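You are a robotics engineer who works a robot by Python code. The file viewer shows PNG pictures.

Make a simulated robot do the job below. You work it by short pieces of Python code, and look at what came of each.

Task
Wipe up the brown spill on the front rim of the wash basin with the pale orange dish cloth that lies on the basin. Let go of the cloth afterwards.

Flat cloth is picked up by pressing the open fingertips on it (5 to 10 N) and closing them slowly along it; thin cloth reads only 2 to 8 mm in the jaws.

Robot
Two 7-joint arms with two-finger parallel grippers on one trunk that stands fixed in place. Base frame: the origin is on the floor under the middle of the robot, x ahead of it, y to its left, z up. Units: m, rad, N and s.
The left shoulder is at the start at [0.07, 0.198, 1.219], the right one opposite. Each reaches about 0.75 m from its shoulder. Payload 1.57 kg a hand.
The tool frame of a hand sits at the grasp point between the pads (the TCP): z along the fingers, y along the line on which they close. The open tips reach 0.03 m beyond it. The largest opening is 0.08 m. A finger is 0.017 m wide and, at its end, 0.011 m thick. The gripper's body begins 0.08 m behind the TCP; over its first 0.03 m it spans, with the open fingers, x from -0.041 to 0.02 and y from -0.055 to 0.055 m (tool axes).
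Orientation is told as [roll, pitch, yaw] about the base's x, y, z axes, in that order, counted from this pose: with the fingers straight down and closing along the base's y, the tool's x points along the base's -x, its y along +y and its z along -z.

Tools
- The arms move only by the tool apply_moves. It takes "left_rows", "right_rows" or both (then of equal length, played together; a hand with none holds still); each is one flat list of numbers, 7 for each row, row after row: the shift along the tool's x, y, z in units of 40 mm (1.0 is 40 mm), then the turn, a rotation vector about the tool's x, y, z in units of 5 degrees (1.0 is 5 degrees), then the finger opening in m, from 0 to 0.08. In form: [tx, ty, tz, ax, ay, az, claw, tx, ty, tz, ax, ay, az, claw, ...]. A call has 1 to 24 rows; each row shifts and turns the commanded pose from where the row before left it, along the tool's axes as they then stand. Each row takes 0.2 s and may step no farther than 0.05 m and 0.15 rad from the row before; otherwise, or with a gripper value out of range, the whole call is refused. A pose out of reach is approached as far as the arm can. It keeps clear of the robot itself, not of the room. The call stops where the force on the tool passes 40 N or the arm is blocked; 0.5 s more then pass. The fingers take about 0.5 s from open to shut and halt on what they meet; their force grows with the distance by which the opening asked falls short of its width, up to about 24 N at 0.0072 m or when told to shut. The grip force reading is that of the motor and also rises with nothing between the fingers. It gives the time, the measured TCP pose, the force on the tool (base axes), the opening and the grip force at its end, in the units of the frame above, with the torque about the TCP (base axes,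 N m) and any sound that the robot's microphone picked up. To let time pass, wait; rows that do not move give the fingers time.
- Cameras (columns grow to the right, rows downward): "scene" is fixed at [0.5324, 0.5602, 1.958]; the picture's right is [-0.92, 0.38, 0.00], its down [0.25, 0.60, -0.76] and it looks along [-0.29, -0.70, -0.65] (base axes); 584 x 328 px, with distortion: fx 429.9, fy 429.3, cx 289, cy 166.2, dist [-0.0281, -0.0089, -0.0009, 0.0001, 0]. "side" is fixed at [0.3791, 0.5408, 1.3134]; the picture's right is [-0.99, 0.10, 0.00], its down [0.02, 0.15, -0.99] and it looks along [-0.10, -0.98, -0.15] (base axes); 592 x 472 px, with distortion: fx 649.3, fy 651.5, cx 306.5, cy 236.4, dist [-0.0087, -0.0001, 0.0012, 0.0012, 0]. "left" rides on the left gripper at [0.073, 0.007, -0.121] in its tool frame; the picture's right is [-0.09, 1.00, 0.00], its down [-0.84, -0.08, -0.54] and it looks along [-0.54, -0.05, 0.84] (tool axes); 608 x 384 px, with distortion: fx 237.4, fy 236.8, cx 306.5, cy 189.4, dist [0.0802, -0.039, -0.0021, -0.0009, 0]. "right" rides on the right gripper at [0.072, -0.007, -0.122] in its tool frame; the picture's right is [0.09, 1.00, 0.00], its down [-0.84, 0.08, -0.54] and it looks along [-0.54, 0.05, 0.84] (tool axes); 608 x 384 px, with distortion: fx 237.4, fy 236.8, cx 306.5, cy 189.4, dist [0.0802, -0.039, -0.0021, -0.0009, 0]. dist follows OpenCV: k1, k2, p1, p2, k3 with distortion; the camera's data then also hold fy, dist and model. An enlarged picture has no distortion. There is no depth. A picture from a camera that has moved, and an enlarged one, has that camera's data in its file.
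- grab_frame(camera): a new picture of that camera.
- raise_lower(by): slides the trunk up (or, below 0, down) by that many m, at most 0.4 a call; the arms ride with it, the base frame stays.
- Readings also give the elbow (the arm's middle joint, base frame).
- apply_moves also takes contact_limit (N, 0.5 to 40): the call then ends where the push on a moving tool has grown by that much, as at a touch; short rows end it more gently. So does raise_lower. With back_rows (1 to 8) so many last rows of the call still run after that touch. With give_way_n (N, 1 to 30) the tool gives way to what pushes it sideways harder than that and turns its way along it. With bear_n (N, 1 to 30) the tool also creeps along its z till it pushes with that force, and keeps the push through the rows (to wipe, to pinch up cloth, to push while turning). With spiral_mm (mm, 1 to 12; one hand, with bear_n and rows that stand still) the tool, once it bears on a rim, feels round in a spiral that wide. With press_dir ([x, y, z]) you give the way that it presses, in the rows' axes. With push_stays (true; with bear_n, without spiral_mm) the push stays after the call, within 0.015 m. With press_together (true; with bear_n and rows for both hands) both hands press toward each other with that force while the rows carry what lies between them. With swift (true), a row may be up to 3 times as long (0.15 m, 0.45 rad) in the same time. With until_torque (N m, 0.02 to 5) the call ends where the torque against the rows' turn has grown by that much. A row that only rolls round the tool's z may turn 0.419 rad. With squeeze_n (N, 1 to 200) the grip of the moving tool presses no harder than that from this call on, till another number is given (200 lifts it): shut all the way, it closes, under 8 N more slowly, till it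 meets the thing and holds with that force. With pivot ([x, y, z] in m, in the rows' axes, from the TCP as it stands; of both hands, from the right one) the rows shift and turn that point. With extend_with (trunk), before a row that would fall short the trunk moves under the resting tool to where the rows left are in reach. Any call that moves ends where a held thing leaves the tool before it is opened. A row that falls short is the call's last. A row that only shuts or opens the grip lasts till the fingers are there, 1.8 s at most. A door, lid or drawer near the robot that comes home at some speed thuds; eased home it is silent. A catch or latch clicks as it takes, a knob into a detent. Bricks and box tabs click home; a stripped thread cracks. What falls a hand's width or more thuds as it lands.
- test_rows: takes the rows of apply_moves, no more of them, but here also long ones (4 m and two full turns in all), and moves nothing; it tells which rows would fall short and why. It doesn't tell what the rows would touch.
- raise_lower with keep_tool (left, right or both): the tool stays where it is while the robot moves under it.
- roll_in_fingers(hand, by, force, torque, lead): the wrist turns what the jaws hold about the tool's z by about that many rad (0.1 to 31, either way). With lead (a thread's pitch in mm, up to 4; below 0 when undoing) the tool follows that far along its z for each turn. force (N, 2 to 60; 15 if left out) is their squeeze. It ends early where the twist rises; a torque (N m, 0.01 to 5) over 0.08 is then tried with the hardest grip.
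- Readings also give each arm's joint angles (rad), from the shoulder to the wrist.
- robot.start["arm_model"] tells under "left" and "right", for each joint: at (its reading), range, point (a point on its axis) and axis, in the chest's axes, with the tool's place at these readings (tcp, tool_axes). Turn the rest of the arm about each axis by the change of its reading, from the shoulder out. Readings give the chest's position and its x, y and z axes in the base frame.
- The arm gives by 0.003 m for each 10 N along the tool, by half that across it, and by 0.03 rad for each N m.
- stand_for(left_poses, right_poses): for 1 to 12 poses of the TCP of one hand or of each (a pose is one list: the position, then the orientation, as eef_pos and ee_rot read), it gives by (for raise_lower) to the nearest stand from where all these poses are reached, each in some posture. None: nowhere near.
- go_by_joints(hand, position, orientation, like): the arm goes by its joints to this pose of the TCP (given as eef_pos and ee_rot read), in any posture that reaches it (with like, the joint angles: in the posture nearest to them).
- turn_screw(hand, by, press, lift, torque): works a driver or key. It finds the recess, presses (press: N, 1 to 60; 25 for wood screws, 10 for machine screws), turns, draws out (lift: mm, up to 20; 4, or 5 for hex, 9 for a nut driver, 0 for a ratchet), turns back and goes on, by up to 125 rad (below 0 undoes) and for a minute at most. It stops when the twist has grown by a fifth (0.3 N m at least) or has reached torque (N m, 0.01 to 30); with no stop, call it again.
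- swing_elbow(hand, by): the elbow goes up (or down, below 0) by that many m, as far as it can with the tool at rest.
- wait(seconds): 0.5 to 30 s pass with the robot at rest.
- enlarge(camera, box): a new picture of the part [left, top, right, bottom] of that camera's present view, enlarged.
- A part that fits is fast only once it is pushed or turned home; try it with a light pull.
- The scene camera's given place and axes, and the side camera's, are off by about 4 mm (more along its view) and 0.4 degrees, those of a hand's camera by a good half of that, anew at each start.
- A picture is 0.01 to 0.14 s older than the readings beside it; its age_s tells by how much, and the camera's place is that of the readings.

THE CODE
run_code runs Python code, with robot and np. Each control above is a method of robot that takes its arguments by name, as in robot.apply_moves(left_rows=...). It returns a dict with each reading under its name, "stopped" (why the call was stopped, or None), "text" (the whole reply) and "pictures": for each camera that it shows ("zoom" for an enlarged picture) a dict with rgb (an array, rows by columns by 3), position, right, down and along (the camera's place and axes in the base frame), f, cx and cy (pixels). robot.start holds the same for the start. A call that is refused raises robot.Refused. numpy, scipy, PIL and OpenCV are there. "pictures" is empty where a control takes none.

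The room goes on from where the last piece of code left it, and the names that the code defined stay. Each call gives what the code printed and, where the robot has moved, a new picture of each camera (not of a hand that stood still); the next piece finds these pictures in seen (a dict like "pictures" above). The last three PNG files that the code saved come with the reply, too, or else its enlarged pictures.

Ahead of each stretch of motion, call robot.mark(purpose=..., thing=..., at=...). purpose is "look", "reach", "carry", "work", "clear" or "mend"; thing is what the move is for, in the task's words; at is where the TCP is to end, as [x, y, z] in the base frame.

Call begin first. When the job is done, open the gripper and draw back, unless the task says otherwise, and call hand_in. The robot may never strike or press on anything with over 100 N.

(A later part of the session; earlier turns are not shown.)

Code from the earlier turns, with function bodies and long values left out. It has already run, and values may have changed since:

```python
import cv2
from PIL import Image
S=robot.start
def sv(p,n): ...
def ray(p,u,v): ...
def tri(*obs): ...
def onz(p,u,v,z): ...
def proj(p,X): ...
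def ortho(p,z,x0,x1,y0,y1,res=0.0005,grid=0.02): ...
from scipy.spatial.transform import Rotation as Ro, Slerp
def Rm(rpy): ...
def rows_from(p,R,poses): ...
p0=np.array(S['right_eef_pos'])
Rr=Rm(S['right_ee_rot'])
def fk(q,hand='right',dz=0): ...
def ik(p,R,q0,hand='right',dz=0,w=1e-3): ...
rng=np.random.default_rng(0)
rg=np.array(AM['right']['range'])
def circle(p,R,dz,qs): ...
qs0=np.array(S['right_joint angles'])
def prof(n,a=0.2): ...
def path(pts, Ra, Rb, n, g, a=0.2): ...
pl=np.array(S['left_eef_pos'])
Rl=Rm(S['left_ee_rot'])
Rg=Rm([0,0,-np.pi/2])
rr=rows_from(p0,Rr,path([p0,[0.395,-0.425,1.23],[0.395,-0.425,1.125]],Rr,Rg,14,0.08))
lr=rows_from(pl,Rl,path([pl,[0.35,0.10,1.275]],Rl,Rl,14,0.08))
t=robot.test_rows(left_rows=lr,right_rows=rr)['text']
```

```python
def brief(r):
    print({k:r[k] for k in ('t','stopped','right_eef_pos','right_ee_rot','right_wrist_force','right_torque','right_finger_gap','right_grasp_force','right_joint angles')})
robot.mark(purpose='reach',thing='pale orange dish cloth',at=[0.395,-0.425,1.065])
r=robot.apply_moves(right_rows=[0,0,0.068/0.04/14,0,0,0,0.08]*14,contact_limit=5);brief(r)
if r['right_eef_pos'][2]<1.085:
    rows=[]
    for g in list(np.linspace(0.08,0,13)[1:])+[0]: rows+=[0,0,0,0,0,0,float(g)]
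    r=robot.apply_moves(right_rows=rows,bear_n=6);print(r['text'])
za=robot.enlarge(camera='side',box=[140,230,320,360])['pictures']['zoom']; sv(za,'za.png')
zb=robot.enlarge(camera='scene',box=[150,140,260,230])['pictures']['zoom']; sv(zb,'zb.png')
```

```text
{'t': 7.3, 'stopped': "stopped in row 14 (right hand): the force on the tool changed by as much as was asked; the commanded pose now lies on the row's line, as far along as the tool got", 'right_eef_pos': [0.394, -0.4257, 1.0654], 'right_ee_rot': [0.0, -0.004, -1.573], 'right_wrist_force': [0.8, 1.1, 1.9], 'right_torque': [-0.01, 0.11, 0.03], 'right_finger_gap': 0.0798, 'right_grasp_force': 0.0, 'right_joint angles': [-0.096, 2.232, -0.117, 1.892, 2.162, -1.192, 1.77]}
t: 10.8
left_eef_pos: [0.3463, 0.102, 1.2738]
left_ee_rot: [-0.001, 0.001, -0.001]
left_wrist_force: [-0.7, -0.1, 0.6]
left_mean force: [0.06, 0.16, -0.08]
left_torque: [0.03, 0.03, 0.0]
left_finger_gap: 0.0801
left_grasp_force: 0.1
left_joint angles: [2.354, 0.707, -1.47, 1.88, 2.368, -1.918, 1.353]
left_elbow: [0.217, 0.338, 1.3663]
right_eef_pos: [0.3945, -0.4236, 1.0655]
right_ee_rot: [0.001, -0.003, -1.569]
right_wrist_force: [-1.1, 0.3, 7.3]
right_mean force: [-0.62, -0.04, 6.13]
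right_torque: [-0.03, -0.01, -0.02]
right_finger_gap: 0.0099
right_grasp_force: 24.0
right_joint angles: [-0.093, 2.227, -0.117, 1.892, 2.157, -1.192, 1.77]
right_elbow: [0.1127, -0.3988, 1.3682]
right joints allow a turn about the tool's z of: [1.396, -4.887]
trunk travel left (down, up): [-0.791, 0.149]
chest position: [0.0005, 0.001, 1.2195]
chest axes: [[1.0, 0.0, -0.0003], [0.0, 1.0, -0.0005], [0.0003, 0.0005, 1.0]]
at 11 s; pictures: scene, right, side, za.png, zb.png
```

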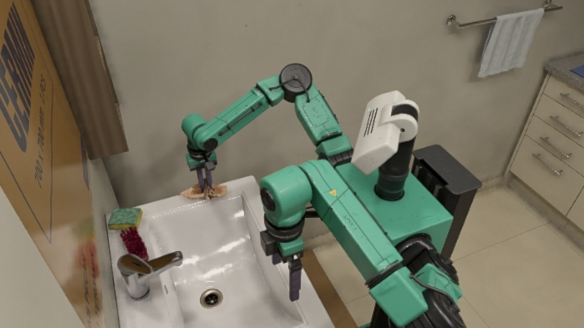

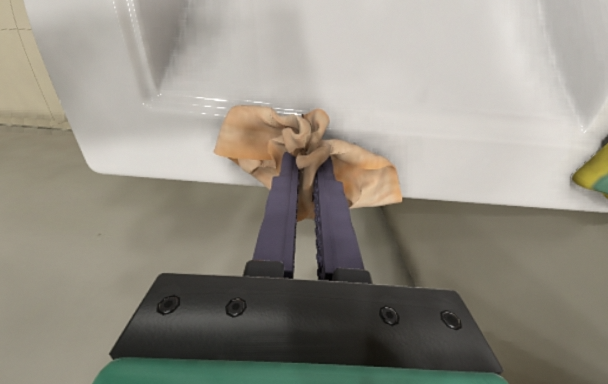

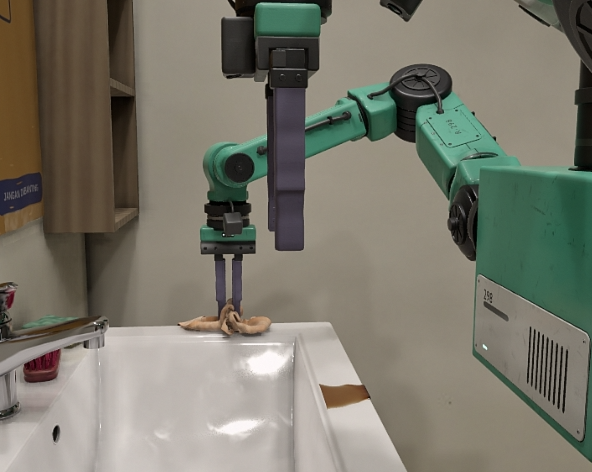

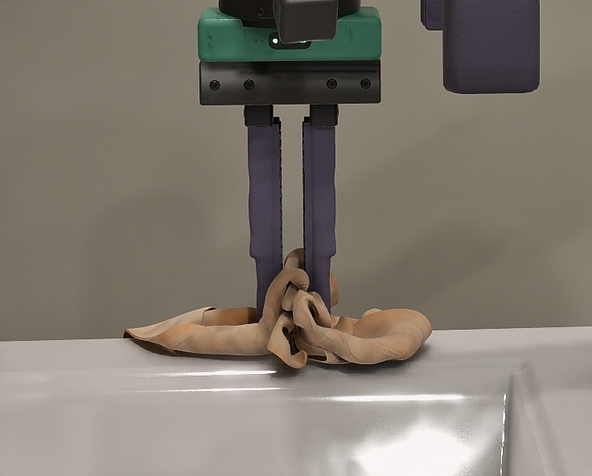

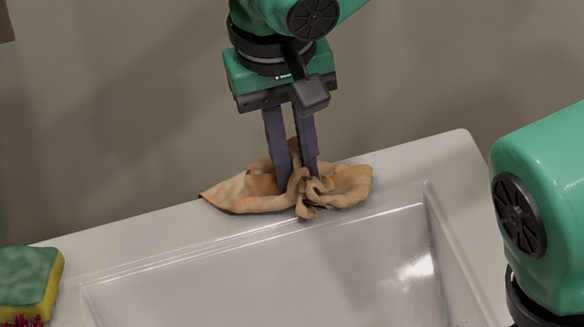

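```python
pc=np.array(r['right_eef_pos']);Rc=Rg
Rw=Rm([0,0.29,0])
tgt=np.array([0.268,-0.285,1.125])
ps=path([pc,[0.395,-0.424,1.19],[0.30,-0.36,1.18],tgt],Rc,Rw,19,0.0)
sl=Slerp([0,1],Ro.from_matrix([Rc,Rw]));ss=np.r_[0,0,0,prof(16)]
ps=[(p,sl(min(s,1)).as_matrix(),g) for (p,_,g),s in zip(ps,ss)]
t=robot.test_rows(right_rows=rows_from(pc,Rc,ps+[([0.265,y,1.064],Rw,0) for y in (-0.24,-0.2,-0.15,-0.1,-0.05)]))['text'];print(t)
if 'short' not in t:
    robot.mark(purpose='carry',thing='pale orange dish cloth',at=[0.265,-0.245,1.066])
    r=robot.apply_moves(right_rows=rows_from(pc,Rc,ps));brief(r)
    za=robot.enlarge(camera='side',box=[230,270,420,430])['pictures']['zoom']; sv(za,'za.png')
    zb=robot.enlarge(camera='right',box=[200,40,560,270])['pictures']['zoom']; sv(zb,'zb.png')
```

```text
every row is in reach
{'t': 15.0, 'stopped': None, 'right_eef_pos': [0.2678, -0.2861, 1.1222], 'right_ee_rot': [0.001, 0.291, 0.001], 'right_wrist_force': [0.4, -0.3, -0.6], 'right_torque': [0.0, 0.01, -0.05], 'right_finger_gap': 0.0083, 'right_grasp_force': 21.5, 'right_joint angles': [0.293, 2.032, 0.093, 2.382, 2.361, -1.726, 0.757]}
at 15 s; pictures: scene, right, side, za.png, zb.png
```

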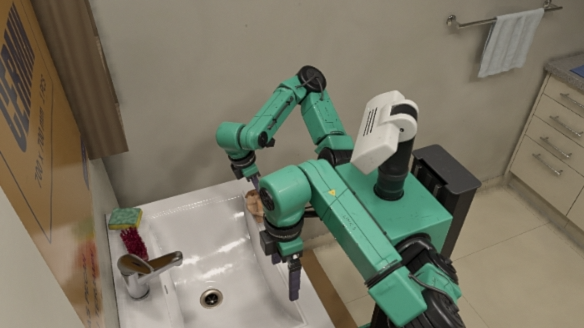

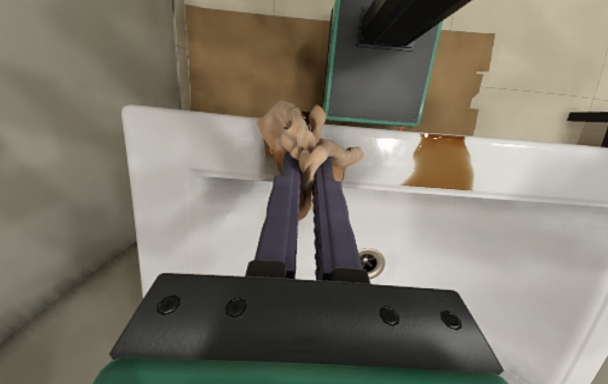

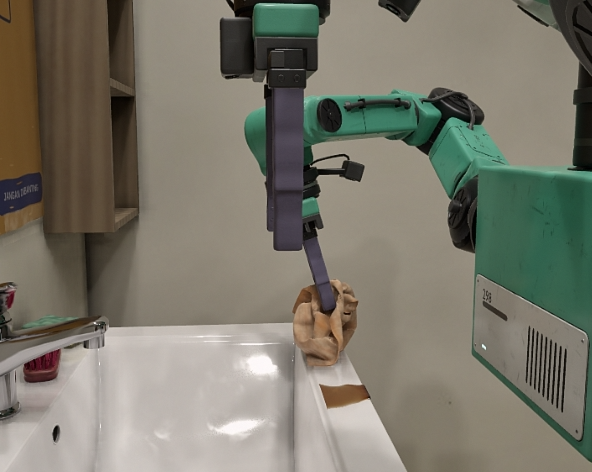

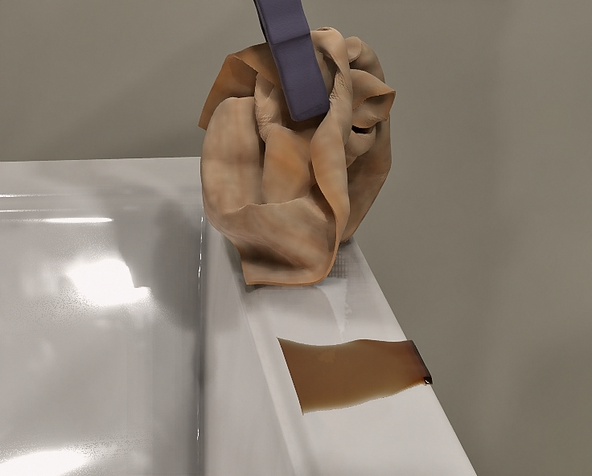

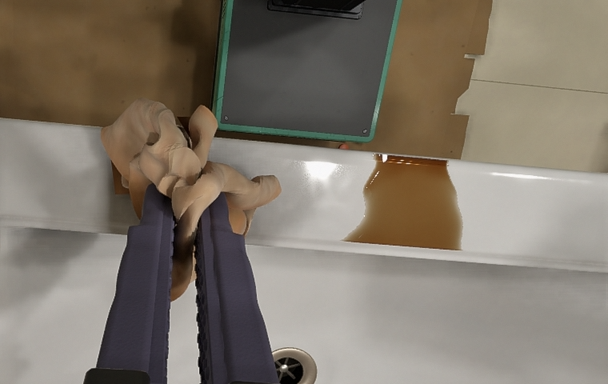

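```python
pc=np.array(r['right_eef_pos'])
robot.mark(purpose='carry',thing='pale orange dish cloth',at=[0.267,-0.255,1.066])
r=robot.apply_moves(right_rows=rows_from(pc,Rw,[(pc+(np.array([0.267,-0.255,1.058])-pc)*s,Rw,0.0) for s in np.linspace(0,1,16)[1:]]),contact_limit=4);brief(r)
pc=np.array(r['right_eef_pos'])
pd=[float(v) for v in Rw.T@np.array([0,0,-1.])]
end=np.array([0.267,-0.065,pc[2]])
rows=rows_from(pc,Rw,path([pc,end],Rw,Rw,24,0.0,a=0.08))
t=robot.test_rows(right_rows=rows)['text'];print(t)
if 'short' not in t and pc[2]<1.095:
    robot.mark(purpose='work',thing='brown spill on the front rim of the wash basin',at=[float(v) for v in end])
    r=robot.apply_moves(right_rows=rows,bear_n=5,press_dir=pd);print(r['text'])
za=robot.enlarge(camera='side',box=[250,310,440,470])['pictures']['zoom']; sv(za,'za.png')
zb=robot.enlarge(camera='right',box=[60,40,420,270])['pictures']['zoom']; sv(zb,'zb.png')
zc=robot.enlarge(camera='left',box=[0,0,240,150])['pictures']['zoom']; sv(zc,'zc.png')
```

```text
{'t': 18.4, 'stopped': "stopped in row 15 (right hand): the force on the tool changed by as much as was asked; the commanded pose now lies on the row's line, as far along as the tool got", 'right_eef_pos': [0.2681, -0.2602, 1.0676], 'right_ee_rot': [0.001, 0.291, 0.001], 'right_wrist_force': [0.1, 0.8, 3.4], 'right_torque': [-0.05, -0.01, -0.01], 'right_finger_gap': 0.0084, 'right_grasp_force': 21.8, 'right_joint angles': [0.091, 1.995, 0.133, 2.494, 2.231, -1.555, 0.864]}
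every row is in reach
t: 23.5
left_eef_pos: [0.347, 0.101, 1.2737]
left_ee_rot: [0.001, 0.001, -0.001]
left_wrist_force: [0.2, 0.3, 0.2]
left_torque: [-0.01, -0.02, 0.01]
left_finger_gap: 0.0801
left_grasp_force: 0.0
left_joint angles: [2.354, 0.707, -1.47, 1.881, 2.368, -1.916, 1.353]
left_elbow: [0.217, 0.338, 1.3663]
right_eef_pos: [0.2684, -0.0661, 1.0668]
right_ee_rot: [-0.005, 0.29, -0.002]
right_wrist_force: [-1.0, -1.6, 4.5]
right_torque: [-0.11, 0.08, -0.01]
right_finger_gap: 0.0084
right_grasp_force: 21.6
right_joint angles: [-0.649, 2.583, 1.059, 2.349, 2.506, -1.196, 1.319]
right_elbow: [0.2162, -0.3097, 1.391]
right joints allow a turn about the tool's z of: [1.571, -4.538]
trunk travel left (down, up): [-0.792, 0.148]
chest position: [0.001, -0.0002, 1.219]
chest axes: [[1.0, 0.0, -0.001], [0.0, 1.0, 0.0001], [0.001, -0.0001, 1.0]]
at 24 s; pictures: scene, right, side, za.png, zb.png, zc.png
```

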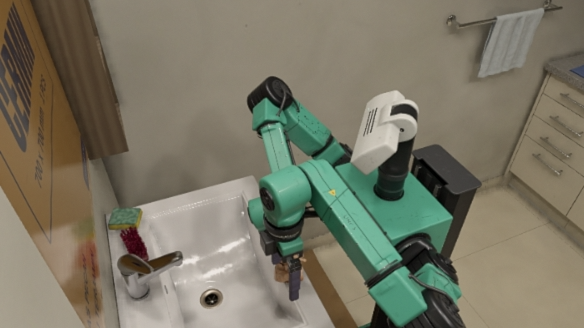

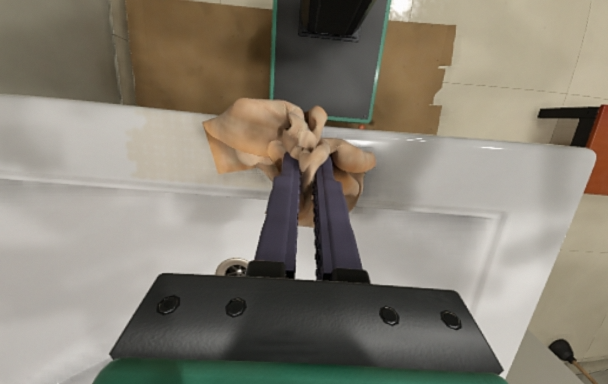

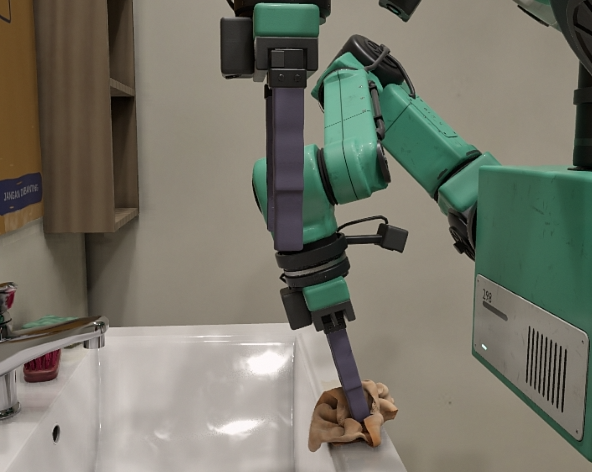

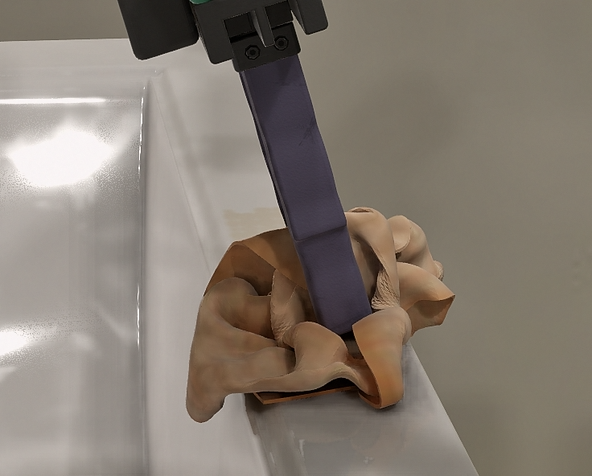

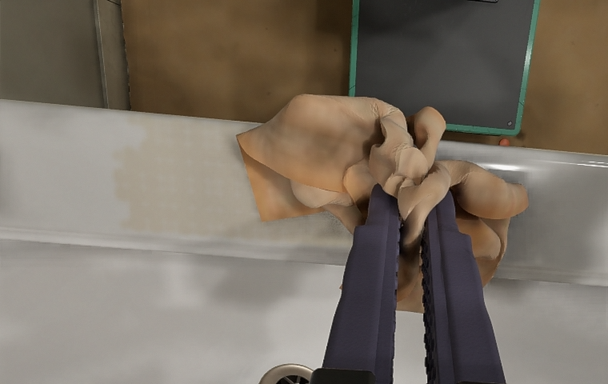

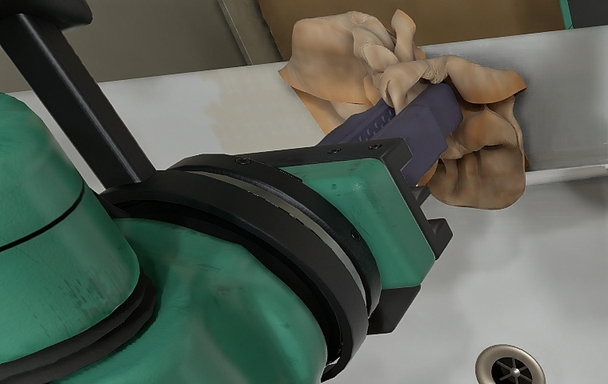

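```python
def enh(im):
    f=cv2.GaussianBlur(im.astype('f4'),(0,0),1.5);d=(f[...,0]-f[...,2])/(f.mean(-1)+1)
    return cv2.applyColorMap(np.clip(d*255/0.2,0,255).astype('u1'),cv2.COLORMAP_TURBO)[...,::-1]
def rimview(p,n):
    a=ortho(p,1.03,0.21,0.33,-0.30,0.04);b=enh(ortho(p,1.03,0.21,0.33,-0.30,0.04,grid=0))
    Image.fromarray(np.vstack([a,b])).save(n)
rimview(zb,'before.png')
def stroke(x,y,n=24,f=5):
    global r
    pc=np.array(r['right_eef_pos']);end=np.array([x,y,pc[2]])
    mid=np.array([x,pc[1]+0.15*(y-pc[1]),pc[2]])
    rows=rows_from(pc,Rw,path([pc,mid,mid,end],Rw,Rw,n,0.0,a=0.08))
    t=robot.test_rows(right_rows=rows)['text'];print(t)
    if 'short' in t: return False
    robot.mark(purpose='work',thing='brown spill on the front rim of the wash basin',at=[float(v) for v in end])
    r=robot.apply_moves(right_rows=rows,bear_n=f,press_dir=pd);brief(r);return True
stroke(0.267,-0.24,22,6)
zb=robot.enlarge(camera='right',box=[248,50,608,280])['pictures']['zoom']; sv(zb,'zb.png')
rimview(zb,'after.png')
```

```text
every row is in reach
{'t': 28.4, 'stopped': None, 'right_eef_pos': [0.2676, -0.2386, 1.0665], 'right_ee_rot': [-0.001, 0.29, 0.0], 'right_wrist_force': [0.2, 1.5, 4.7], 'right_torque': [0.02, 0.04, -0.09], 'right_finger_gap': 0.0084, 'right_grasp_force': 21.6, 'right_joint angles': [-0.145, 1.826, 0.415, 2.524, 2.176, -1.667, 1.021]}
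at 28 s; pictures: scene, right, side, before.png, zb.png, after.png
```

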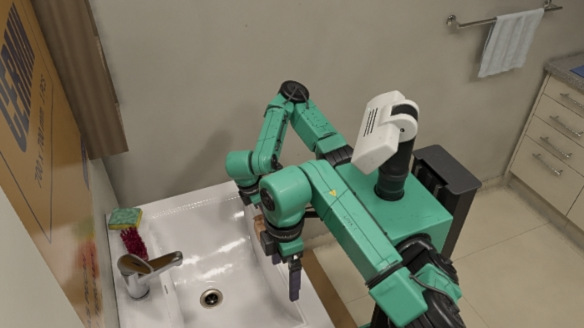

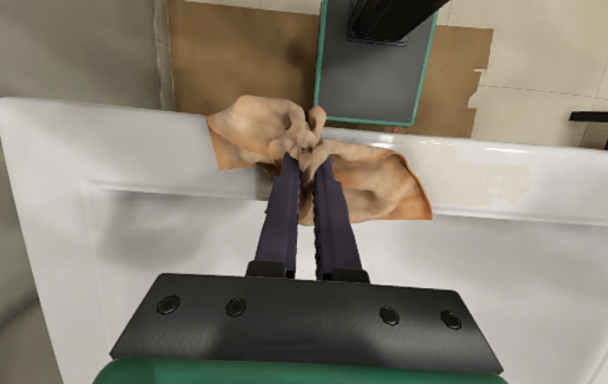

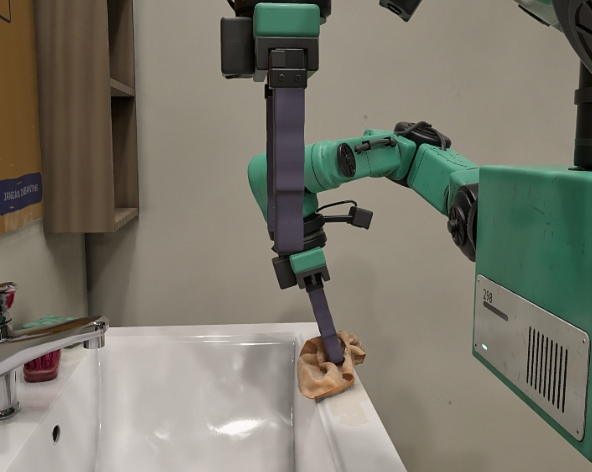

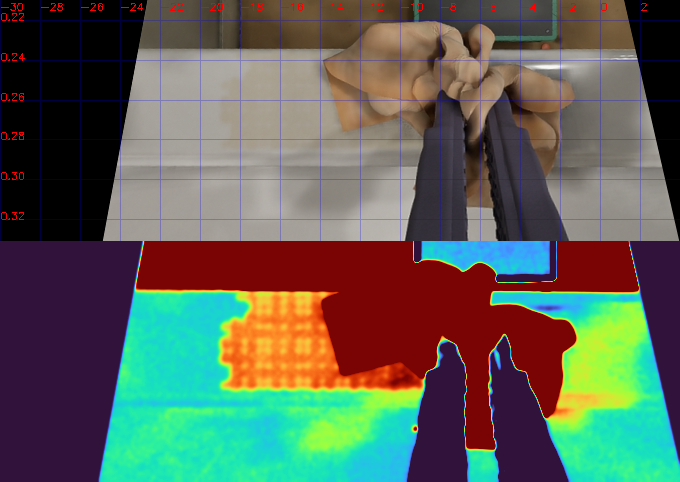

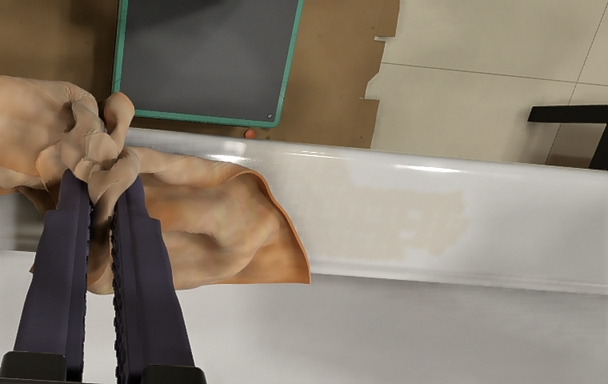

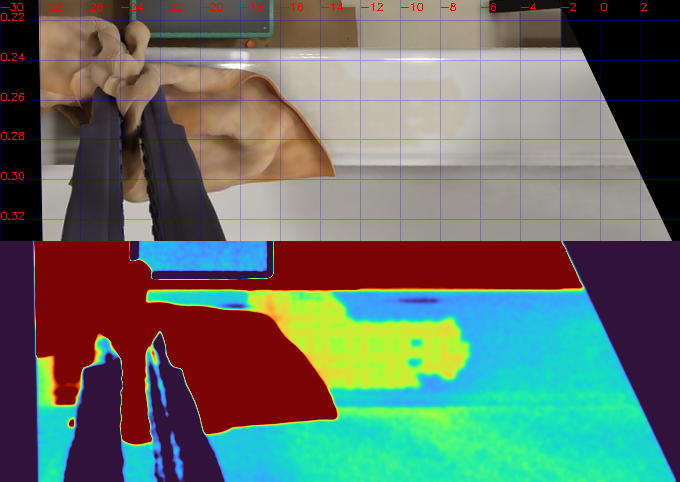

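```python
stroke(0.258,-0.035,24,7)
zb=robot.enlarge(camera='right',box=[20,40,380,270])['pictures']['zoom']; sv(zb,'zb.png')
rimview(zb,'after.png')
zc=robot.enlarge(camera='left',box=[30,0,270,150])['pictures']['zoom']; sv(zc,'zc.png')
```

```text
every row is in reach
{'t': 33.5, 'stopped': None, 'right_eef_pos': [0.2573, -0.0354, 1.0655], 'right_ee_rot': [-0.006, 0.292, 0.001], 'right_wrist_force': [-0.9, -1.8, 6.1], 'right_torque': [-0.11, 0.03, -0.02], 'right_finger_gap': 0.0085, 'right_grasp_force': 22.2, 'right_joint angles': [-0.878, 2.583, 1.278, 2.342, 2.379, -1.267, 1.524]}
at 34 s; pictures: scene, right, side, zb.png, after.png, zc.png
```

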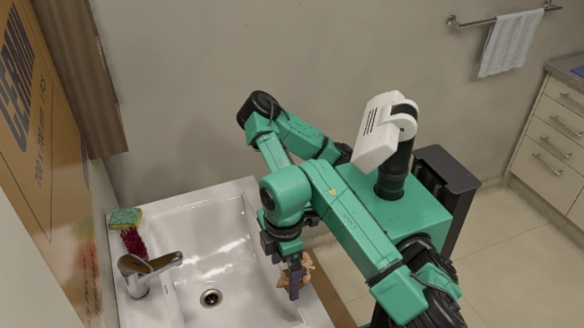

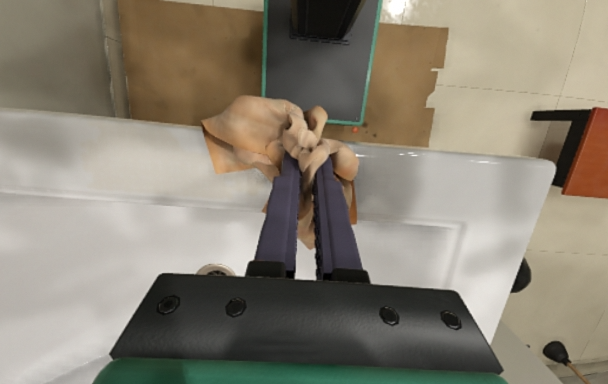

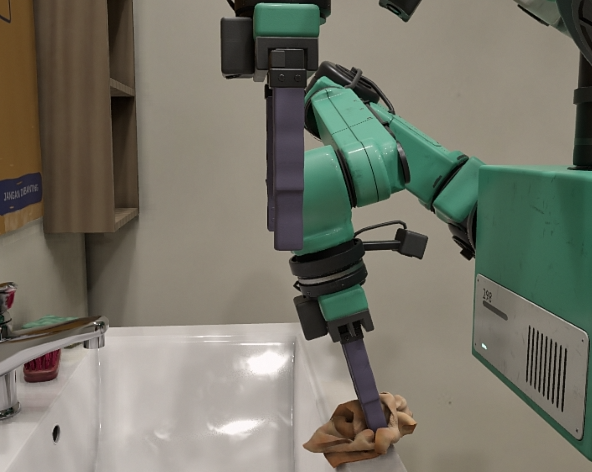

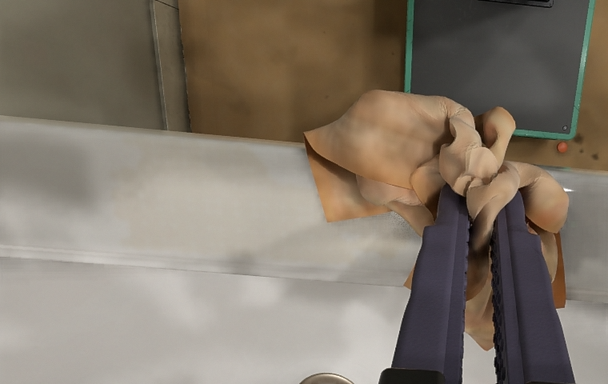

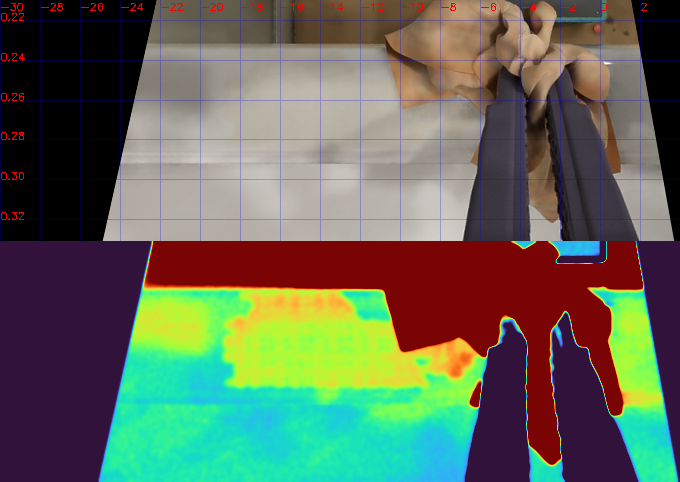

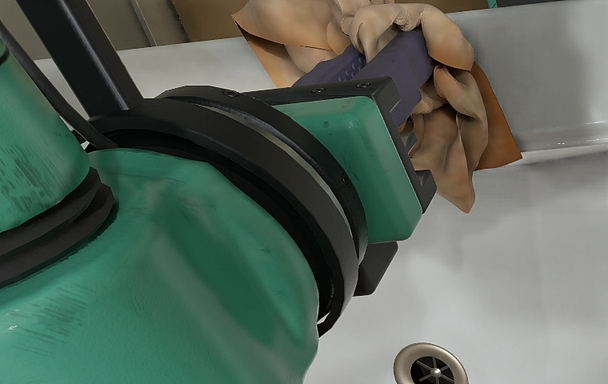

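```python
if not stroke(0.263,-0.245,24,7): stroke(0.268,-0.245,24,7)
zb=robot.enlarge(camera='right',box=[248,50,608,280])['pictures']['zoom']; sv(zb,'zb.png')
rimview(zb,'after.png')
za=robot.enlarge(camera='side',box=[270,340,430,470])['pictures']['zoom']; sv(za,'za.png')
```

```text
every row is in reach
{'t': 38.7, 'stopped': None, 'right_eef_pos': [0.2608, -0.2435, 1.0659], 'right_ee_rot': [-0.001, 0.287, -0.001], 'right_wrist_force': [0.5, 3.1, 7.0], 'right_torque': [0.04, 0.04, -0.08], 'right_finger_gap': 0.0084, 'right_grasp_force': 22.3, 'right_joint angles': [0.042, 2.354, 0.15, 2.506, 2.445, -1.278, 0.723]}
at 39 s; pictures: scene, right, side, zb.png, after.png, za.png
```

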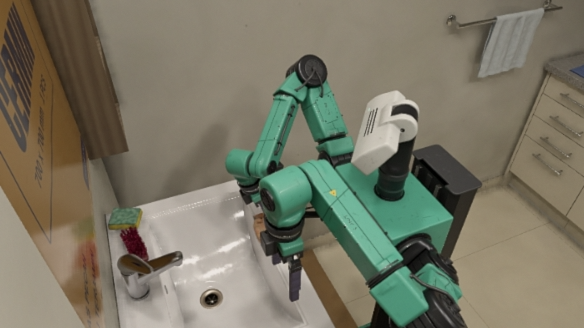

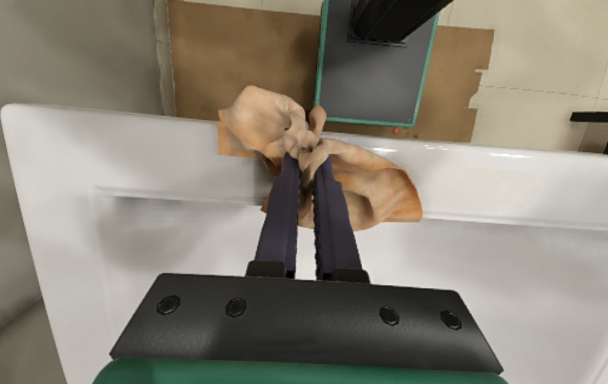

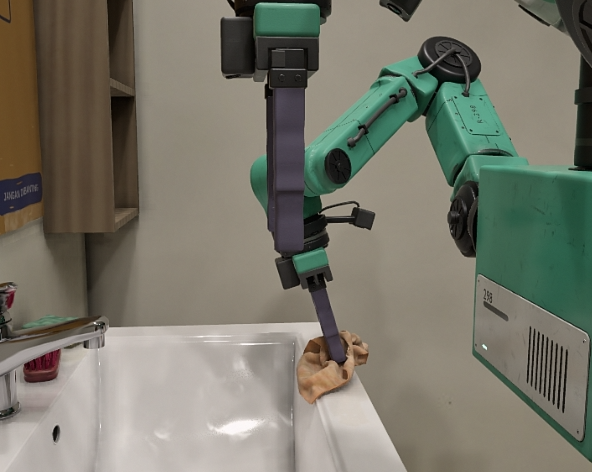

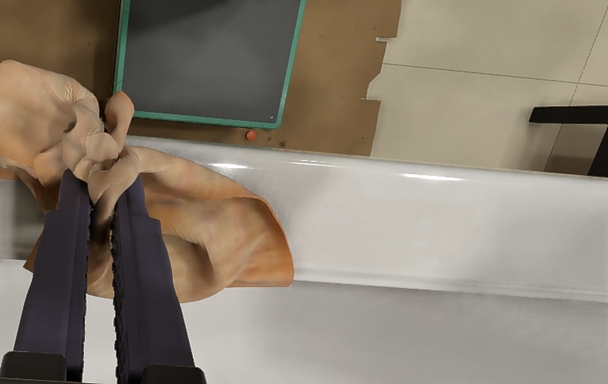

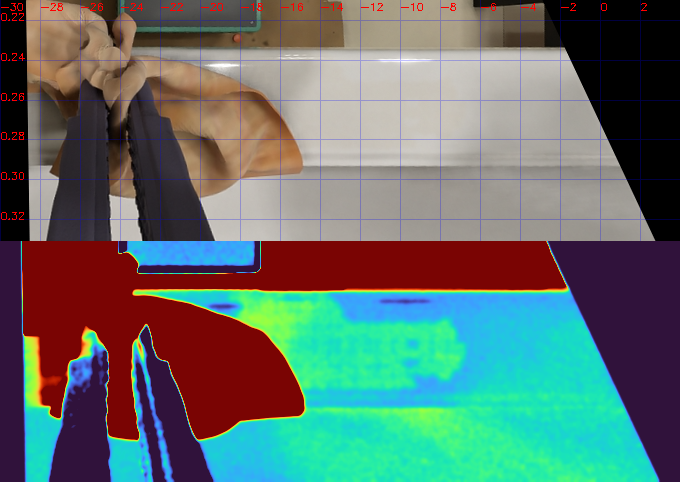

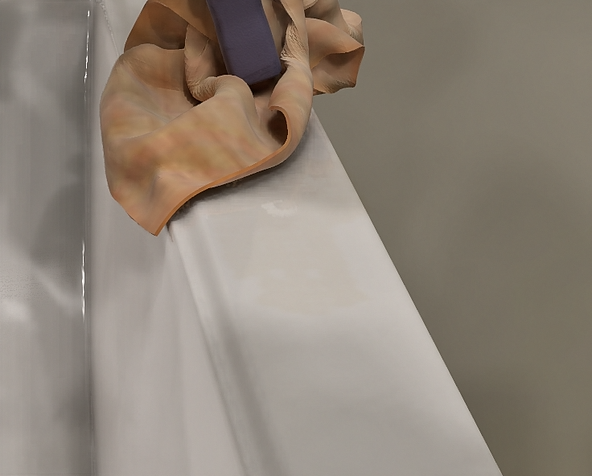

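```python
stroke(0.262,-0.045,20,8)
if not stroke(0.266,-0.25,20,8): stroke(0.27,-0.25,20,8)
zb=robot.enlarge(camera='right',box=[248,50,608,280])['pictures']['zoom']; sv(zb,'zb.png')
rimview(zb,'after.png')
za=robot.enlarge(camera='side',box=[270,340,430,470])['pictures']['zoom']; sv(za,'za.png')
```

```text
every row is in reach
{'t': 43.0, 'stopped': None, 'right_eef_pos': [0.264, -0.047, 1.0663], 'right_ee_rot': [-0.005, 0.291, 0.001], 'right_wrist_force': [-1.0, -1.4, 6.0], 'right_torque': [-0.14, 0.04, 0.0], 'right_finger_gap': 0.0085, 'right_grasp_force': 21.9, 'right_joint angles': [-0.787, 2.585, 1.185, 2.335, 2.428, -1.236, 1.435]}
every row is in reach
{'t': 47.4, 'stopped': None, 'right_eef_pos': [0.2659, -0.2494, 1.0657], 'right_ee_rot': [0.0, 0.289, -0.001], 'right_wrist_force': [-0.5, 2.4, 7.7], 'right_torque': [0.02, 0.04, -0.05], 'right_finger_gap': 0.0084, 'right_grasp_force': 21.1, 'right_joint angles': [0.045, 2.218, 0.147, 2.499, 2.353, -1.372, 0.782]}
at 47 s; pictures: scene, right, side, zb.png, after.png, za.png
```

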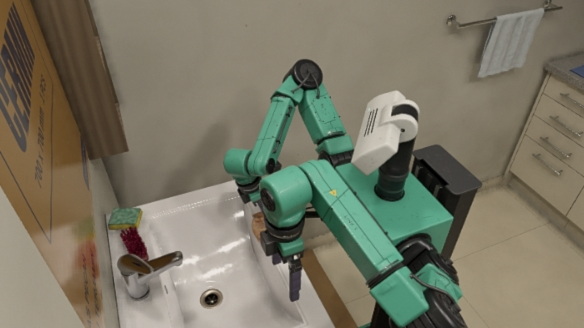

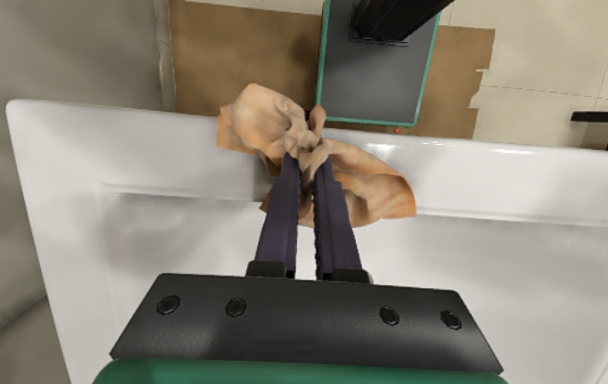

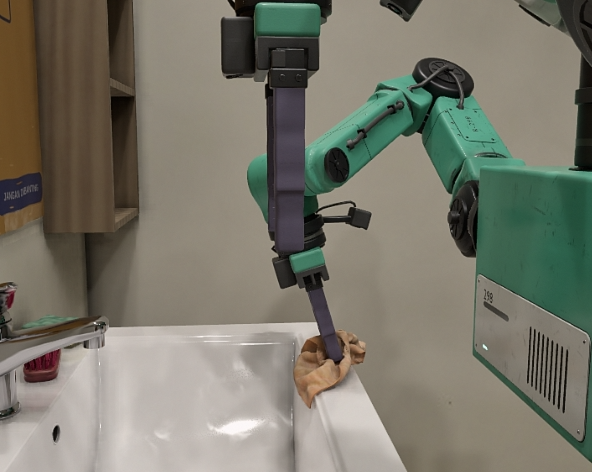

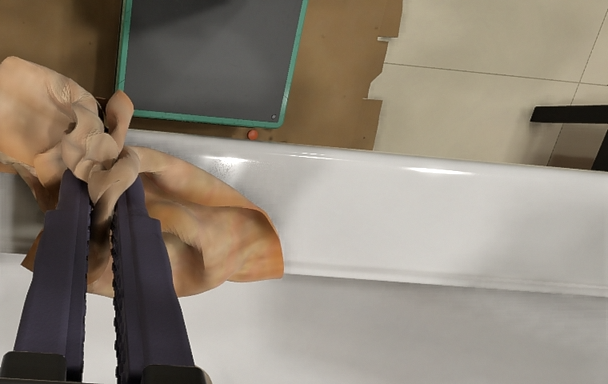

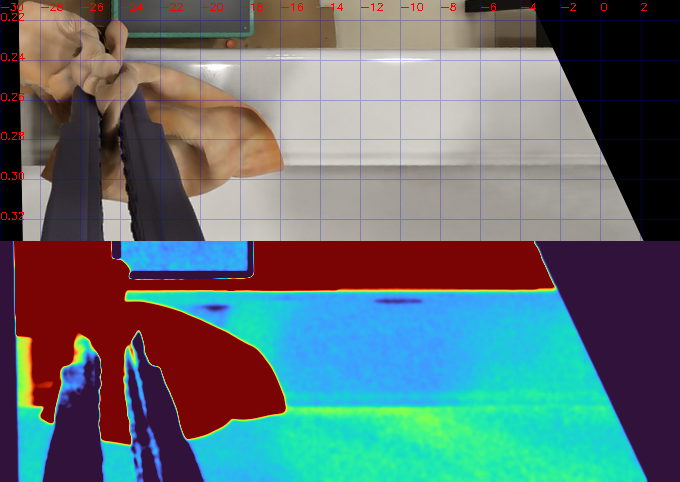

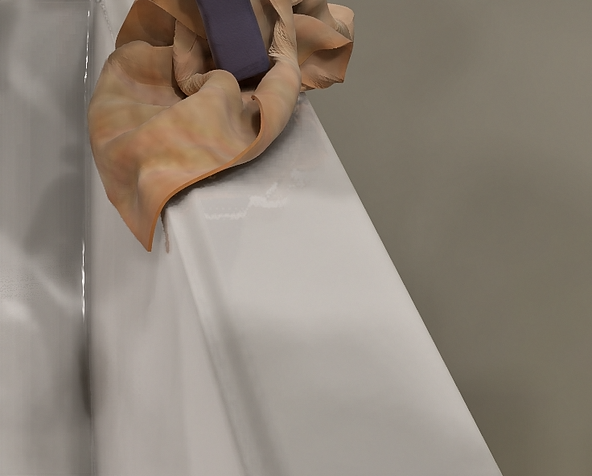

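```python
pc=np.array(r['right_eef_pos'])
tgt=np.array([0.395,-0.424,1.13])
ps=path([pc,[0.266,-0.26,1.19],[0.38,-0.424,1.22],tgt],Rw,Rg,19,0.0)
sl=Slerp([0,1],Ro.from_matrix([Rw,Rg]));ss=np.r_[0,0,prof(15),1,1]
ps=[(p,sl(min(s,1)).as_matrix(),g) for (p,_,g),s in zip(ps,ss)]
t=robot.test_rows(right_rows=rows_from(pc,Rw,ps+[([0.395,-0.424,1.066],Rg,0)]))['text'];print(t)
if 'short' not in t:
    robot.mark(purpose='carry',thing='pale orange dish cloth',at=[0.395,-0.424,1.072])
    r=robot.apply_moves(right_rows=rows_from(pc,Rw,ps));brief(r)
    za=robot.enlarge(camera='side',box=[160,250,420,460])['pictures']['zoom']; sv(za,'za.png')
    zb=robot.enlarge(camera='right',box=[180,70,440,235])['pictures']['zoom']; sv(zb,'zb.png')
    zc=robot.enlarge(camera='left',box=[0,0,260,160])['pictures']['zoom']; rimview(zc,'after.png')
```

```text
every row is in reach
{'t': 51.5, 'stopped': None, 'right_eef_pos': [0.3944, -0.4262, 1.1262], 'right_ee_rot': [0.001, 0.003, -1.566], 'right_wrist_force': [0.2, -0.2, 0.0], 'right_torque': [-0.01, -0.02, 0.07], 'right_finger_gap': 0.008, 'right_grasp_force': 20.8, 'right_joint angles': [-0.019, 2.255, -0.038, 1.803, 2.234, -1.372, 1.724]}
at 52 s; pictures: scene, right, side, za.png, zb.png, after.png
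```

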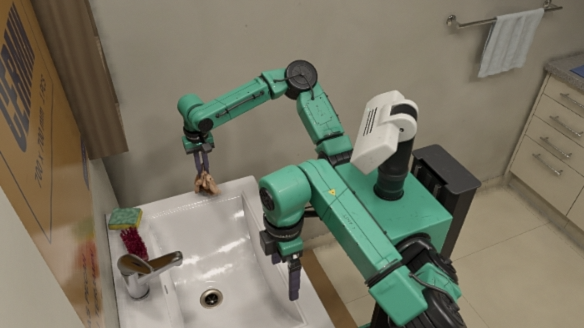

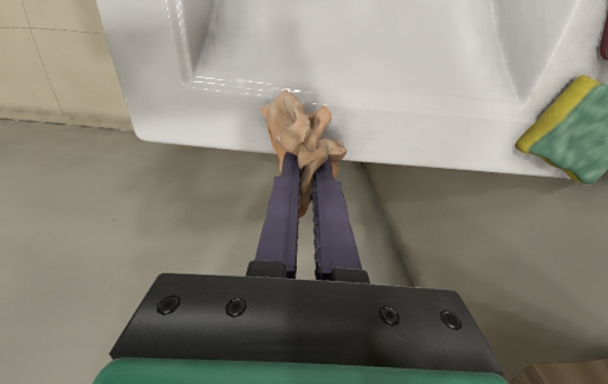

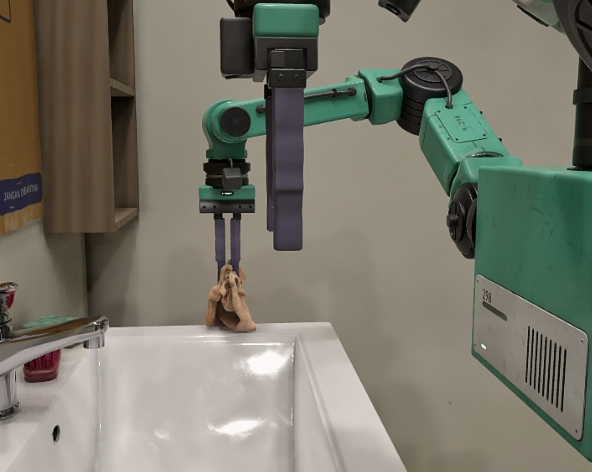

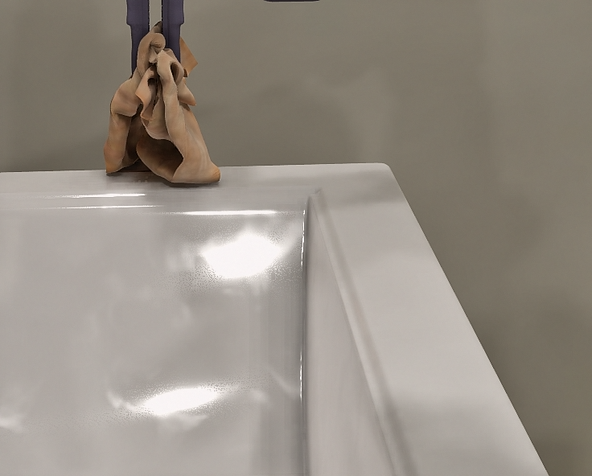

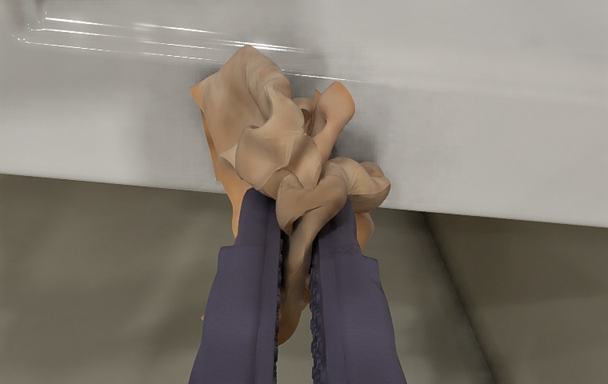

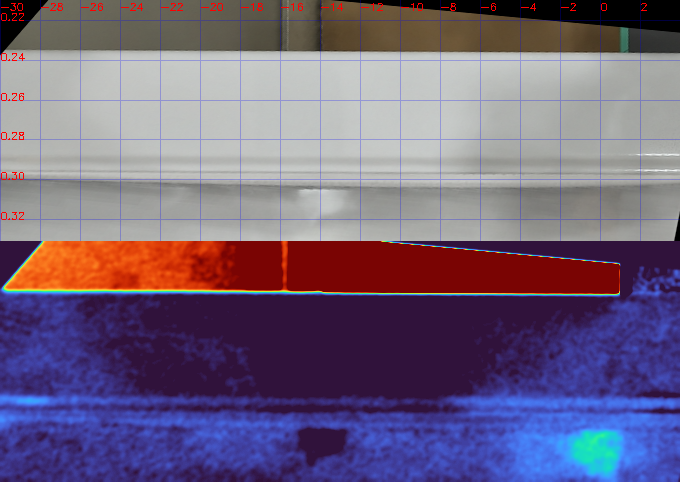

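```python
pc=np.array(r['right_eef_pos'])
robot.mark(purpose='carry',thing='pale orange dish cloth',at=[0.395,-0.419,1.072])
r=robot.apply_moves(right_rows=rows_from(pc,Rg,path([pc,[0.395,-0.419,1.071]],Rg,Rg,11,0.0,a=0.05)),contact_limit=3);brief(r)
za=robot.enlarge(camera='scene',box=[160,150,260,220])['pictures']['zoom']; sv(za,'za.png')
zb=robot.enlarge(camera='right',box=[160,70,460,260])['pictures']['zoom']; sv(zb,'zb.png')
Image.fromarray(ortho(zb,1.04,0.28,0.52,-0.52,-0.33)).save('o1.png')
```

```text
{'t': 54.5, 'stopped': None, 'right_eef_pos': [0.396, -0.4172, 1.0721], 'right_ee_rot': [0.001, 0.001, -1.566], 'right_wrist_force': [0.0, -0.7, 4.0], 'right_torque': [0.02, 0.0, 0.04], 'right_finger_gap': 0.008, 'right_grasp_force': 20.5, 'right_joint angles': [-0.093, 2.232, -0.087, 1.897, 2.169, -1.213, 1.782]}
at 55 s; pictures: scene, right, side, za.png, zb.png, o1.png
```

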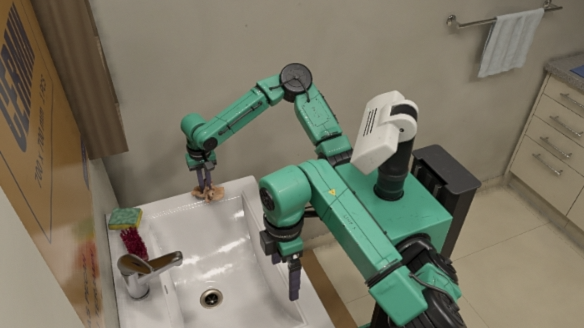

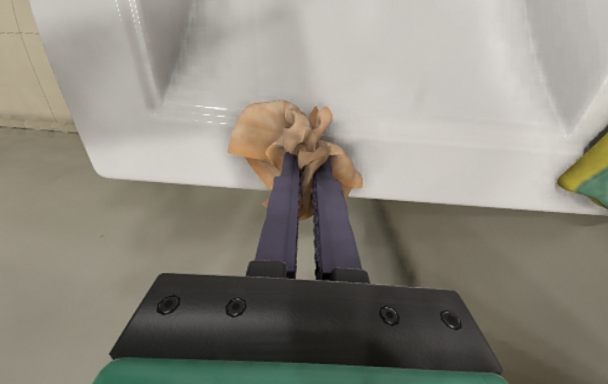

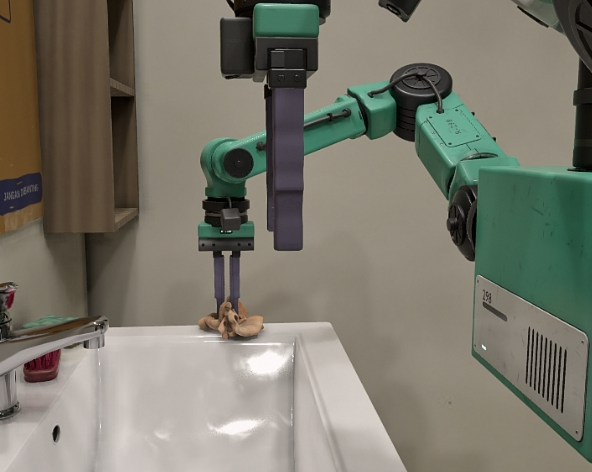

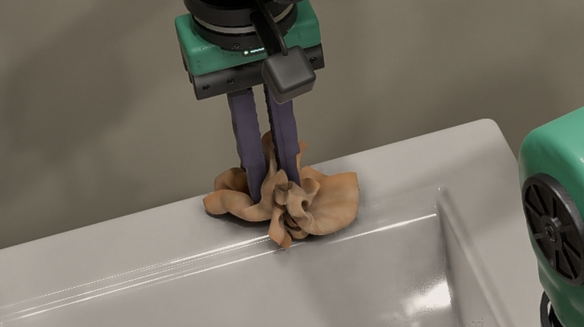

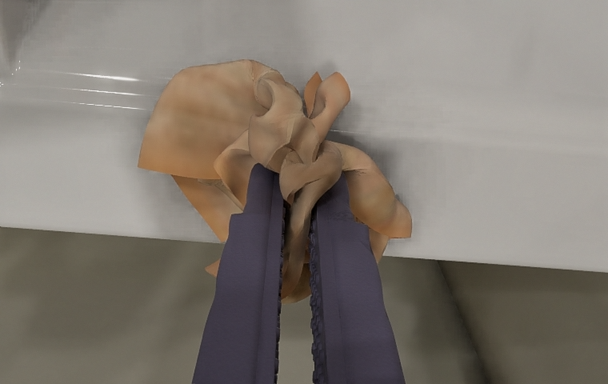

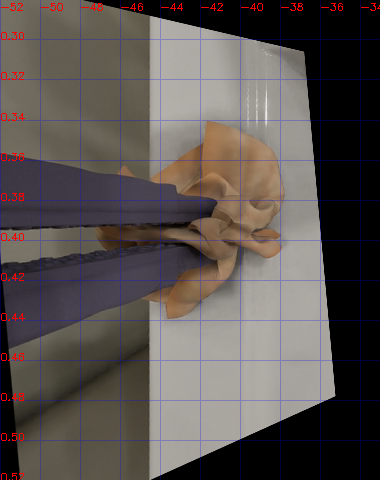

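```python
pc=np.array(r['right_eef_pos'])
end=[0.395,-0.419,1.21]
ps=[(pc+[0,-0.0005*(i+1),0.0004*(i+1)],Rg,g) for i,g in enumerate((0.016,0.03,0.045,0.06,0.075,0.08))]
ps+=path([ps[-1][0],end],Rg,Rg,8,0.08,a=0.4)
robot.mark(purpose='clear',thing='pale orange dish cloth',at=end)
r=robot.apply_moves(right_rows=rows_from(pc,Rg,ps));print(r['text'])
za=robot.enlarge(camera='side',box=[160,260,420,470])['pictures']['zoom']; sv(za,'za.png')
zb=robot.enlarge(camera='right',box=[160,90,460,280])['pictures']['zoom']; sv(zb,'zb.png')
zc=robot.enlarge(camera='left',box=[0,0,440,290])['pictures']['zoom']; sv(zc,'zc.png')
```

```text
t: 64.0
left_eef_pos: [0.3488, 0.1003, 1.2732]
left_ee_rot: [0.001, 0.001, -0.001]
left_wrist_force: [-0.2, 0.3, -0.6]
left_torque: [-0.07, 0.0, -0.01]
left_finger_gap: 0.0801
left_grasp_force: 0.0
left_joint angles: [2.363, 0.709, -1.48, 1.883, 2.37, -1.911, 1.349]
left_elbow: [0.2127, 0.3386, 1.3721]
right_eef_pos: [0.3949, -0.4193, 1.2092]
right_ee_rot: [0.002, 0.002, -1.57]
right_wrist_force: [-0.2, 0.0, 0.4]
right_torque: [0.04, -0.04, 0.02]
right_finger_gap: 0.08
right_grasp_force: 0.0
right_joint angles: [-0.023, 2.293, 0.148, 1.634, 2.302, -1.616, 1.716]
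right_elbow: [0.102, -0.3796, 1.387]
right joints allow a turn about the tool's z of: [1.396, -4.887]
trunk travel left (down, up): [-0.791, 0.149]
chest position: [0.0023, 0.0004, 1.2214]
chest axes: [[1.0, 0.0, -0.0012], [0.0, 1.0, 0.0006], [0.0012, -0.0006, 1.0]]
at 64 s; pictures: scene, right, side, za.png, zb.png, zc.png
```

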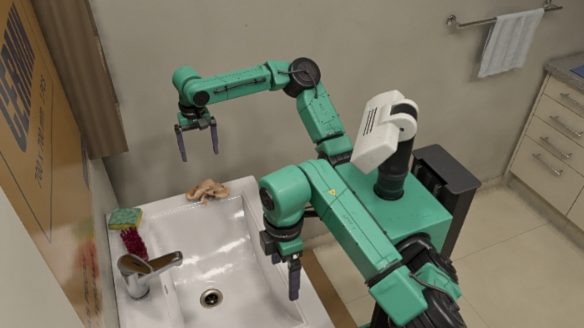

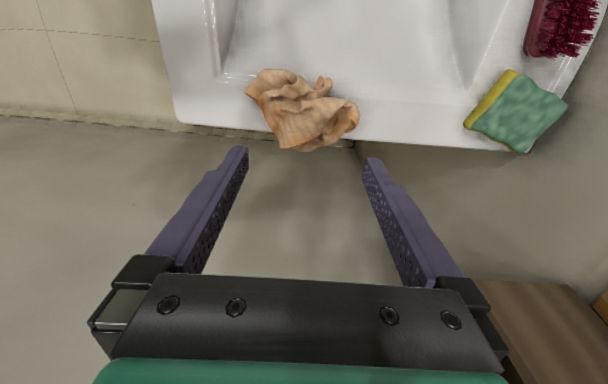

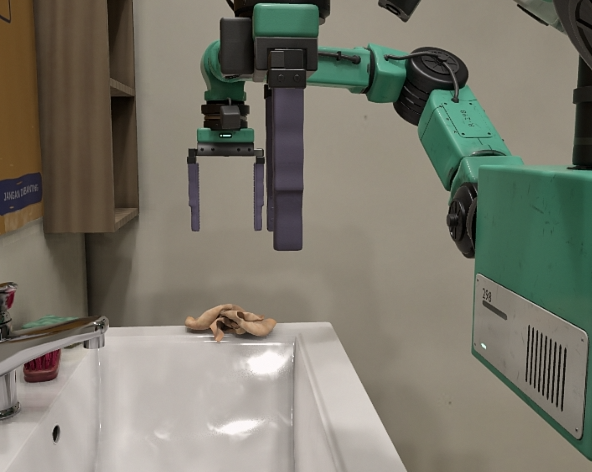

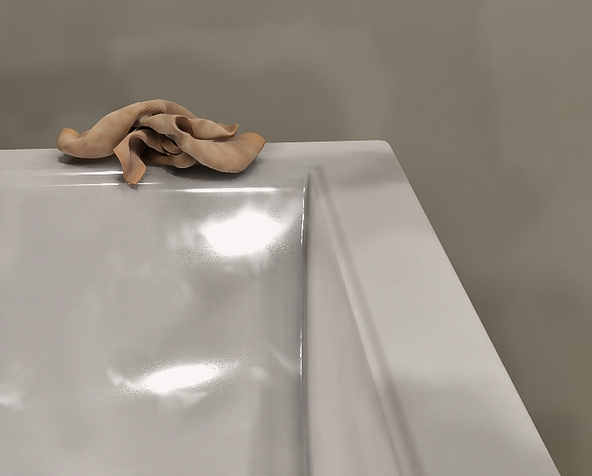

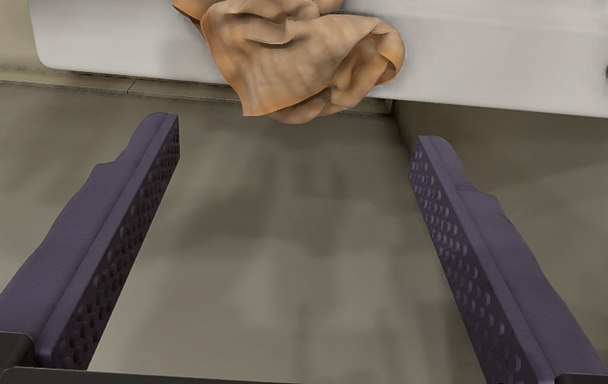

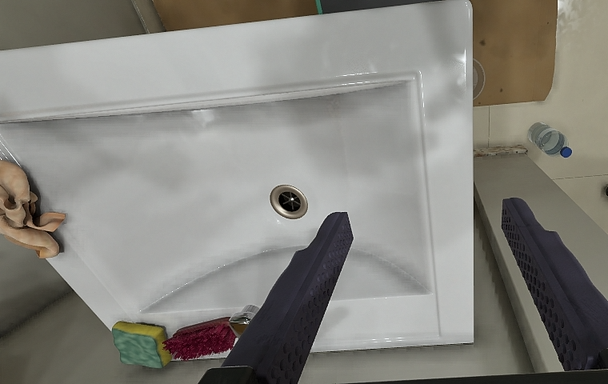

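Request:
hand_in()

```text
Handed in.
```

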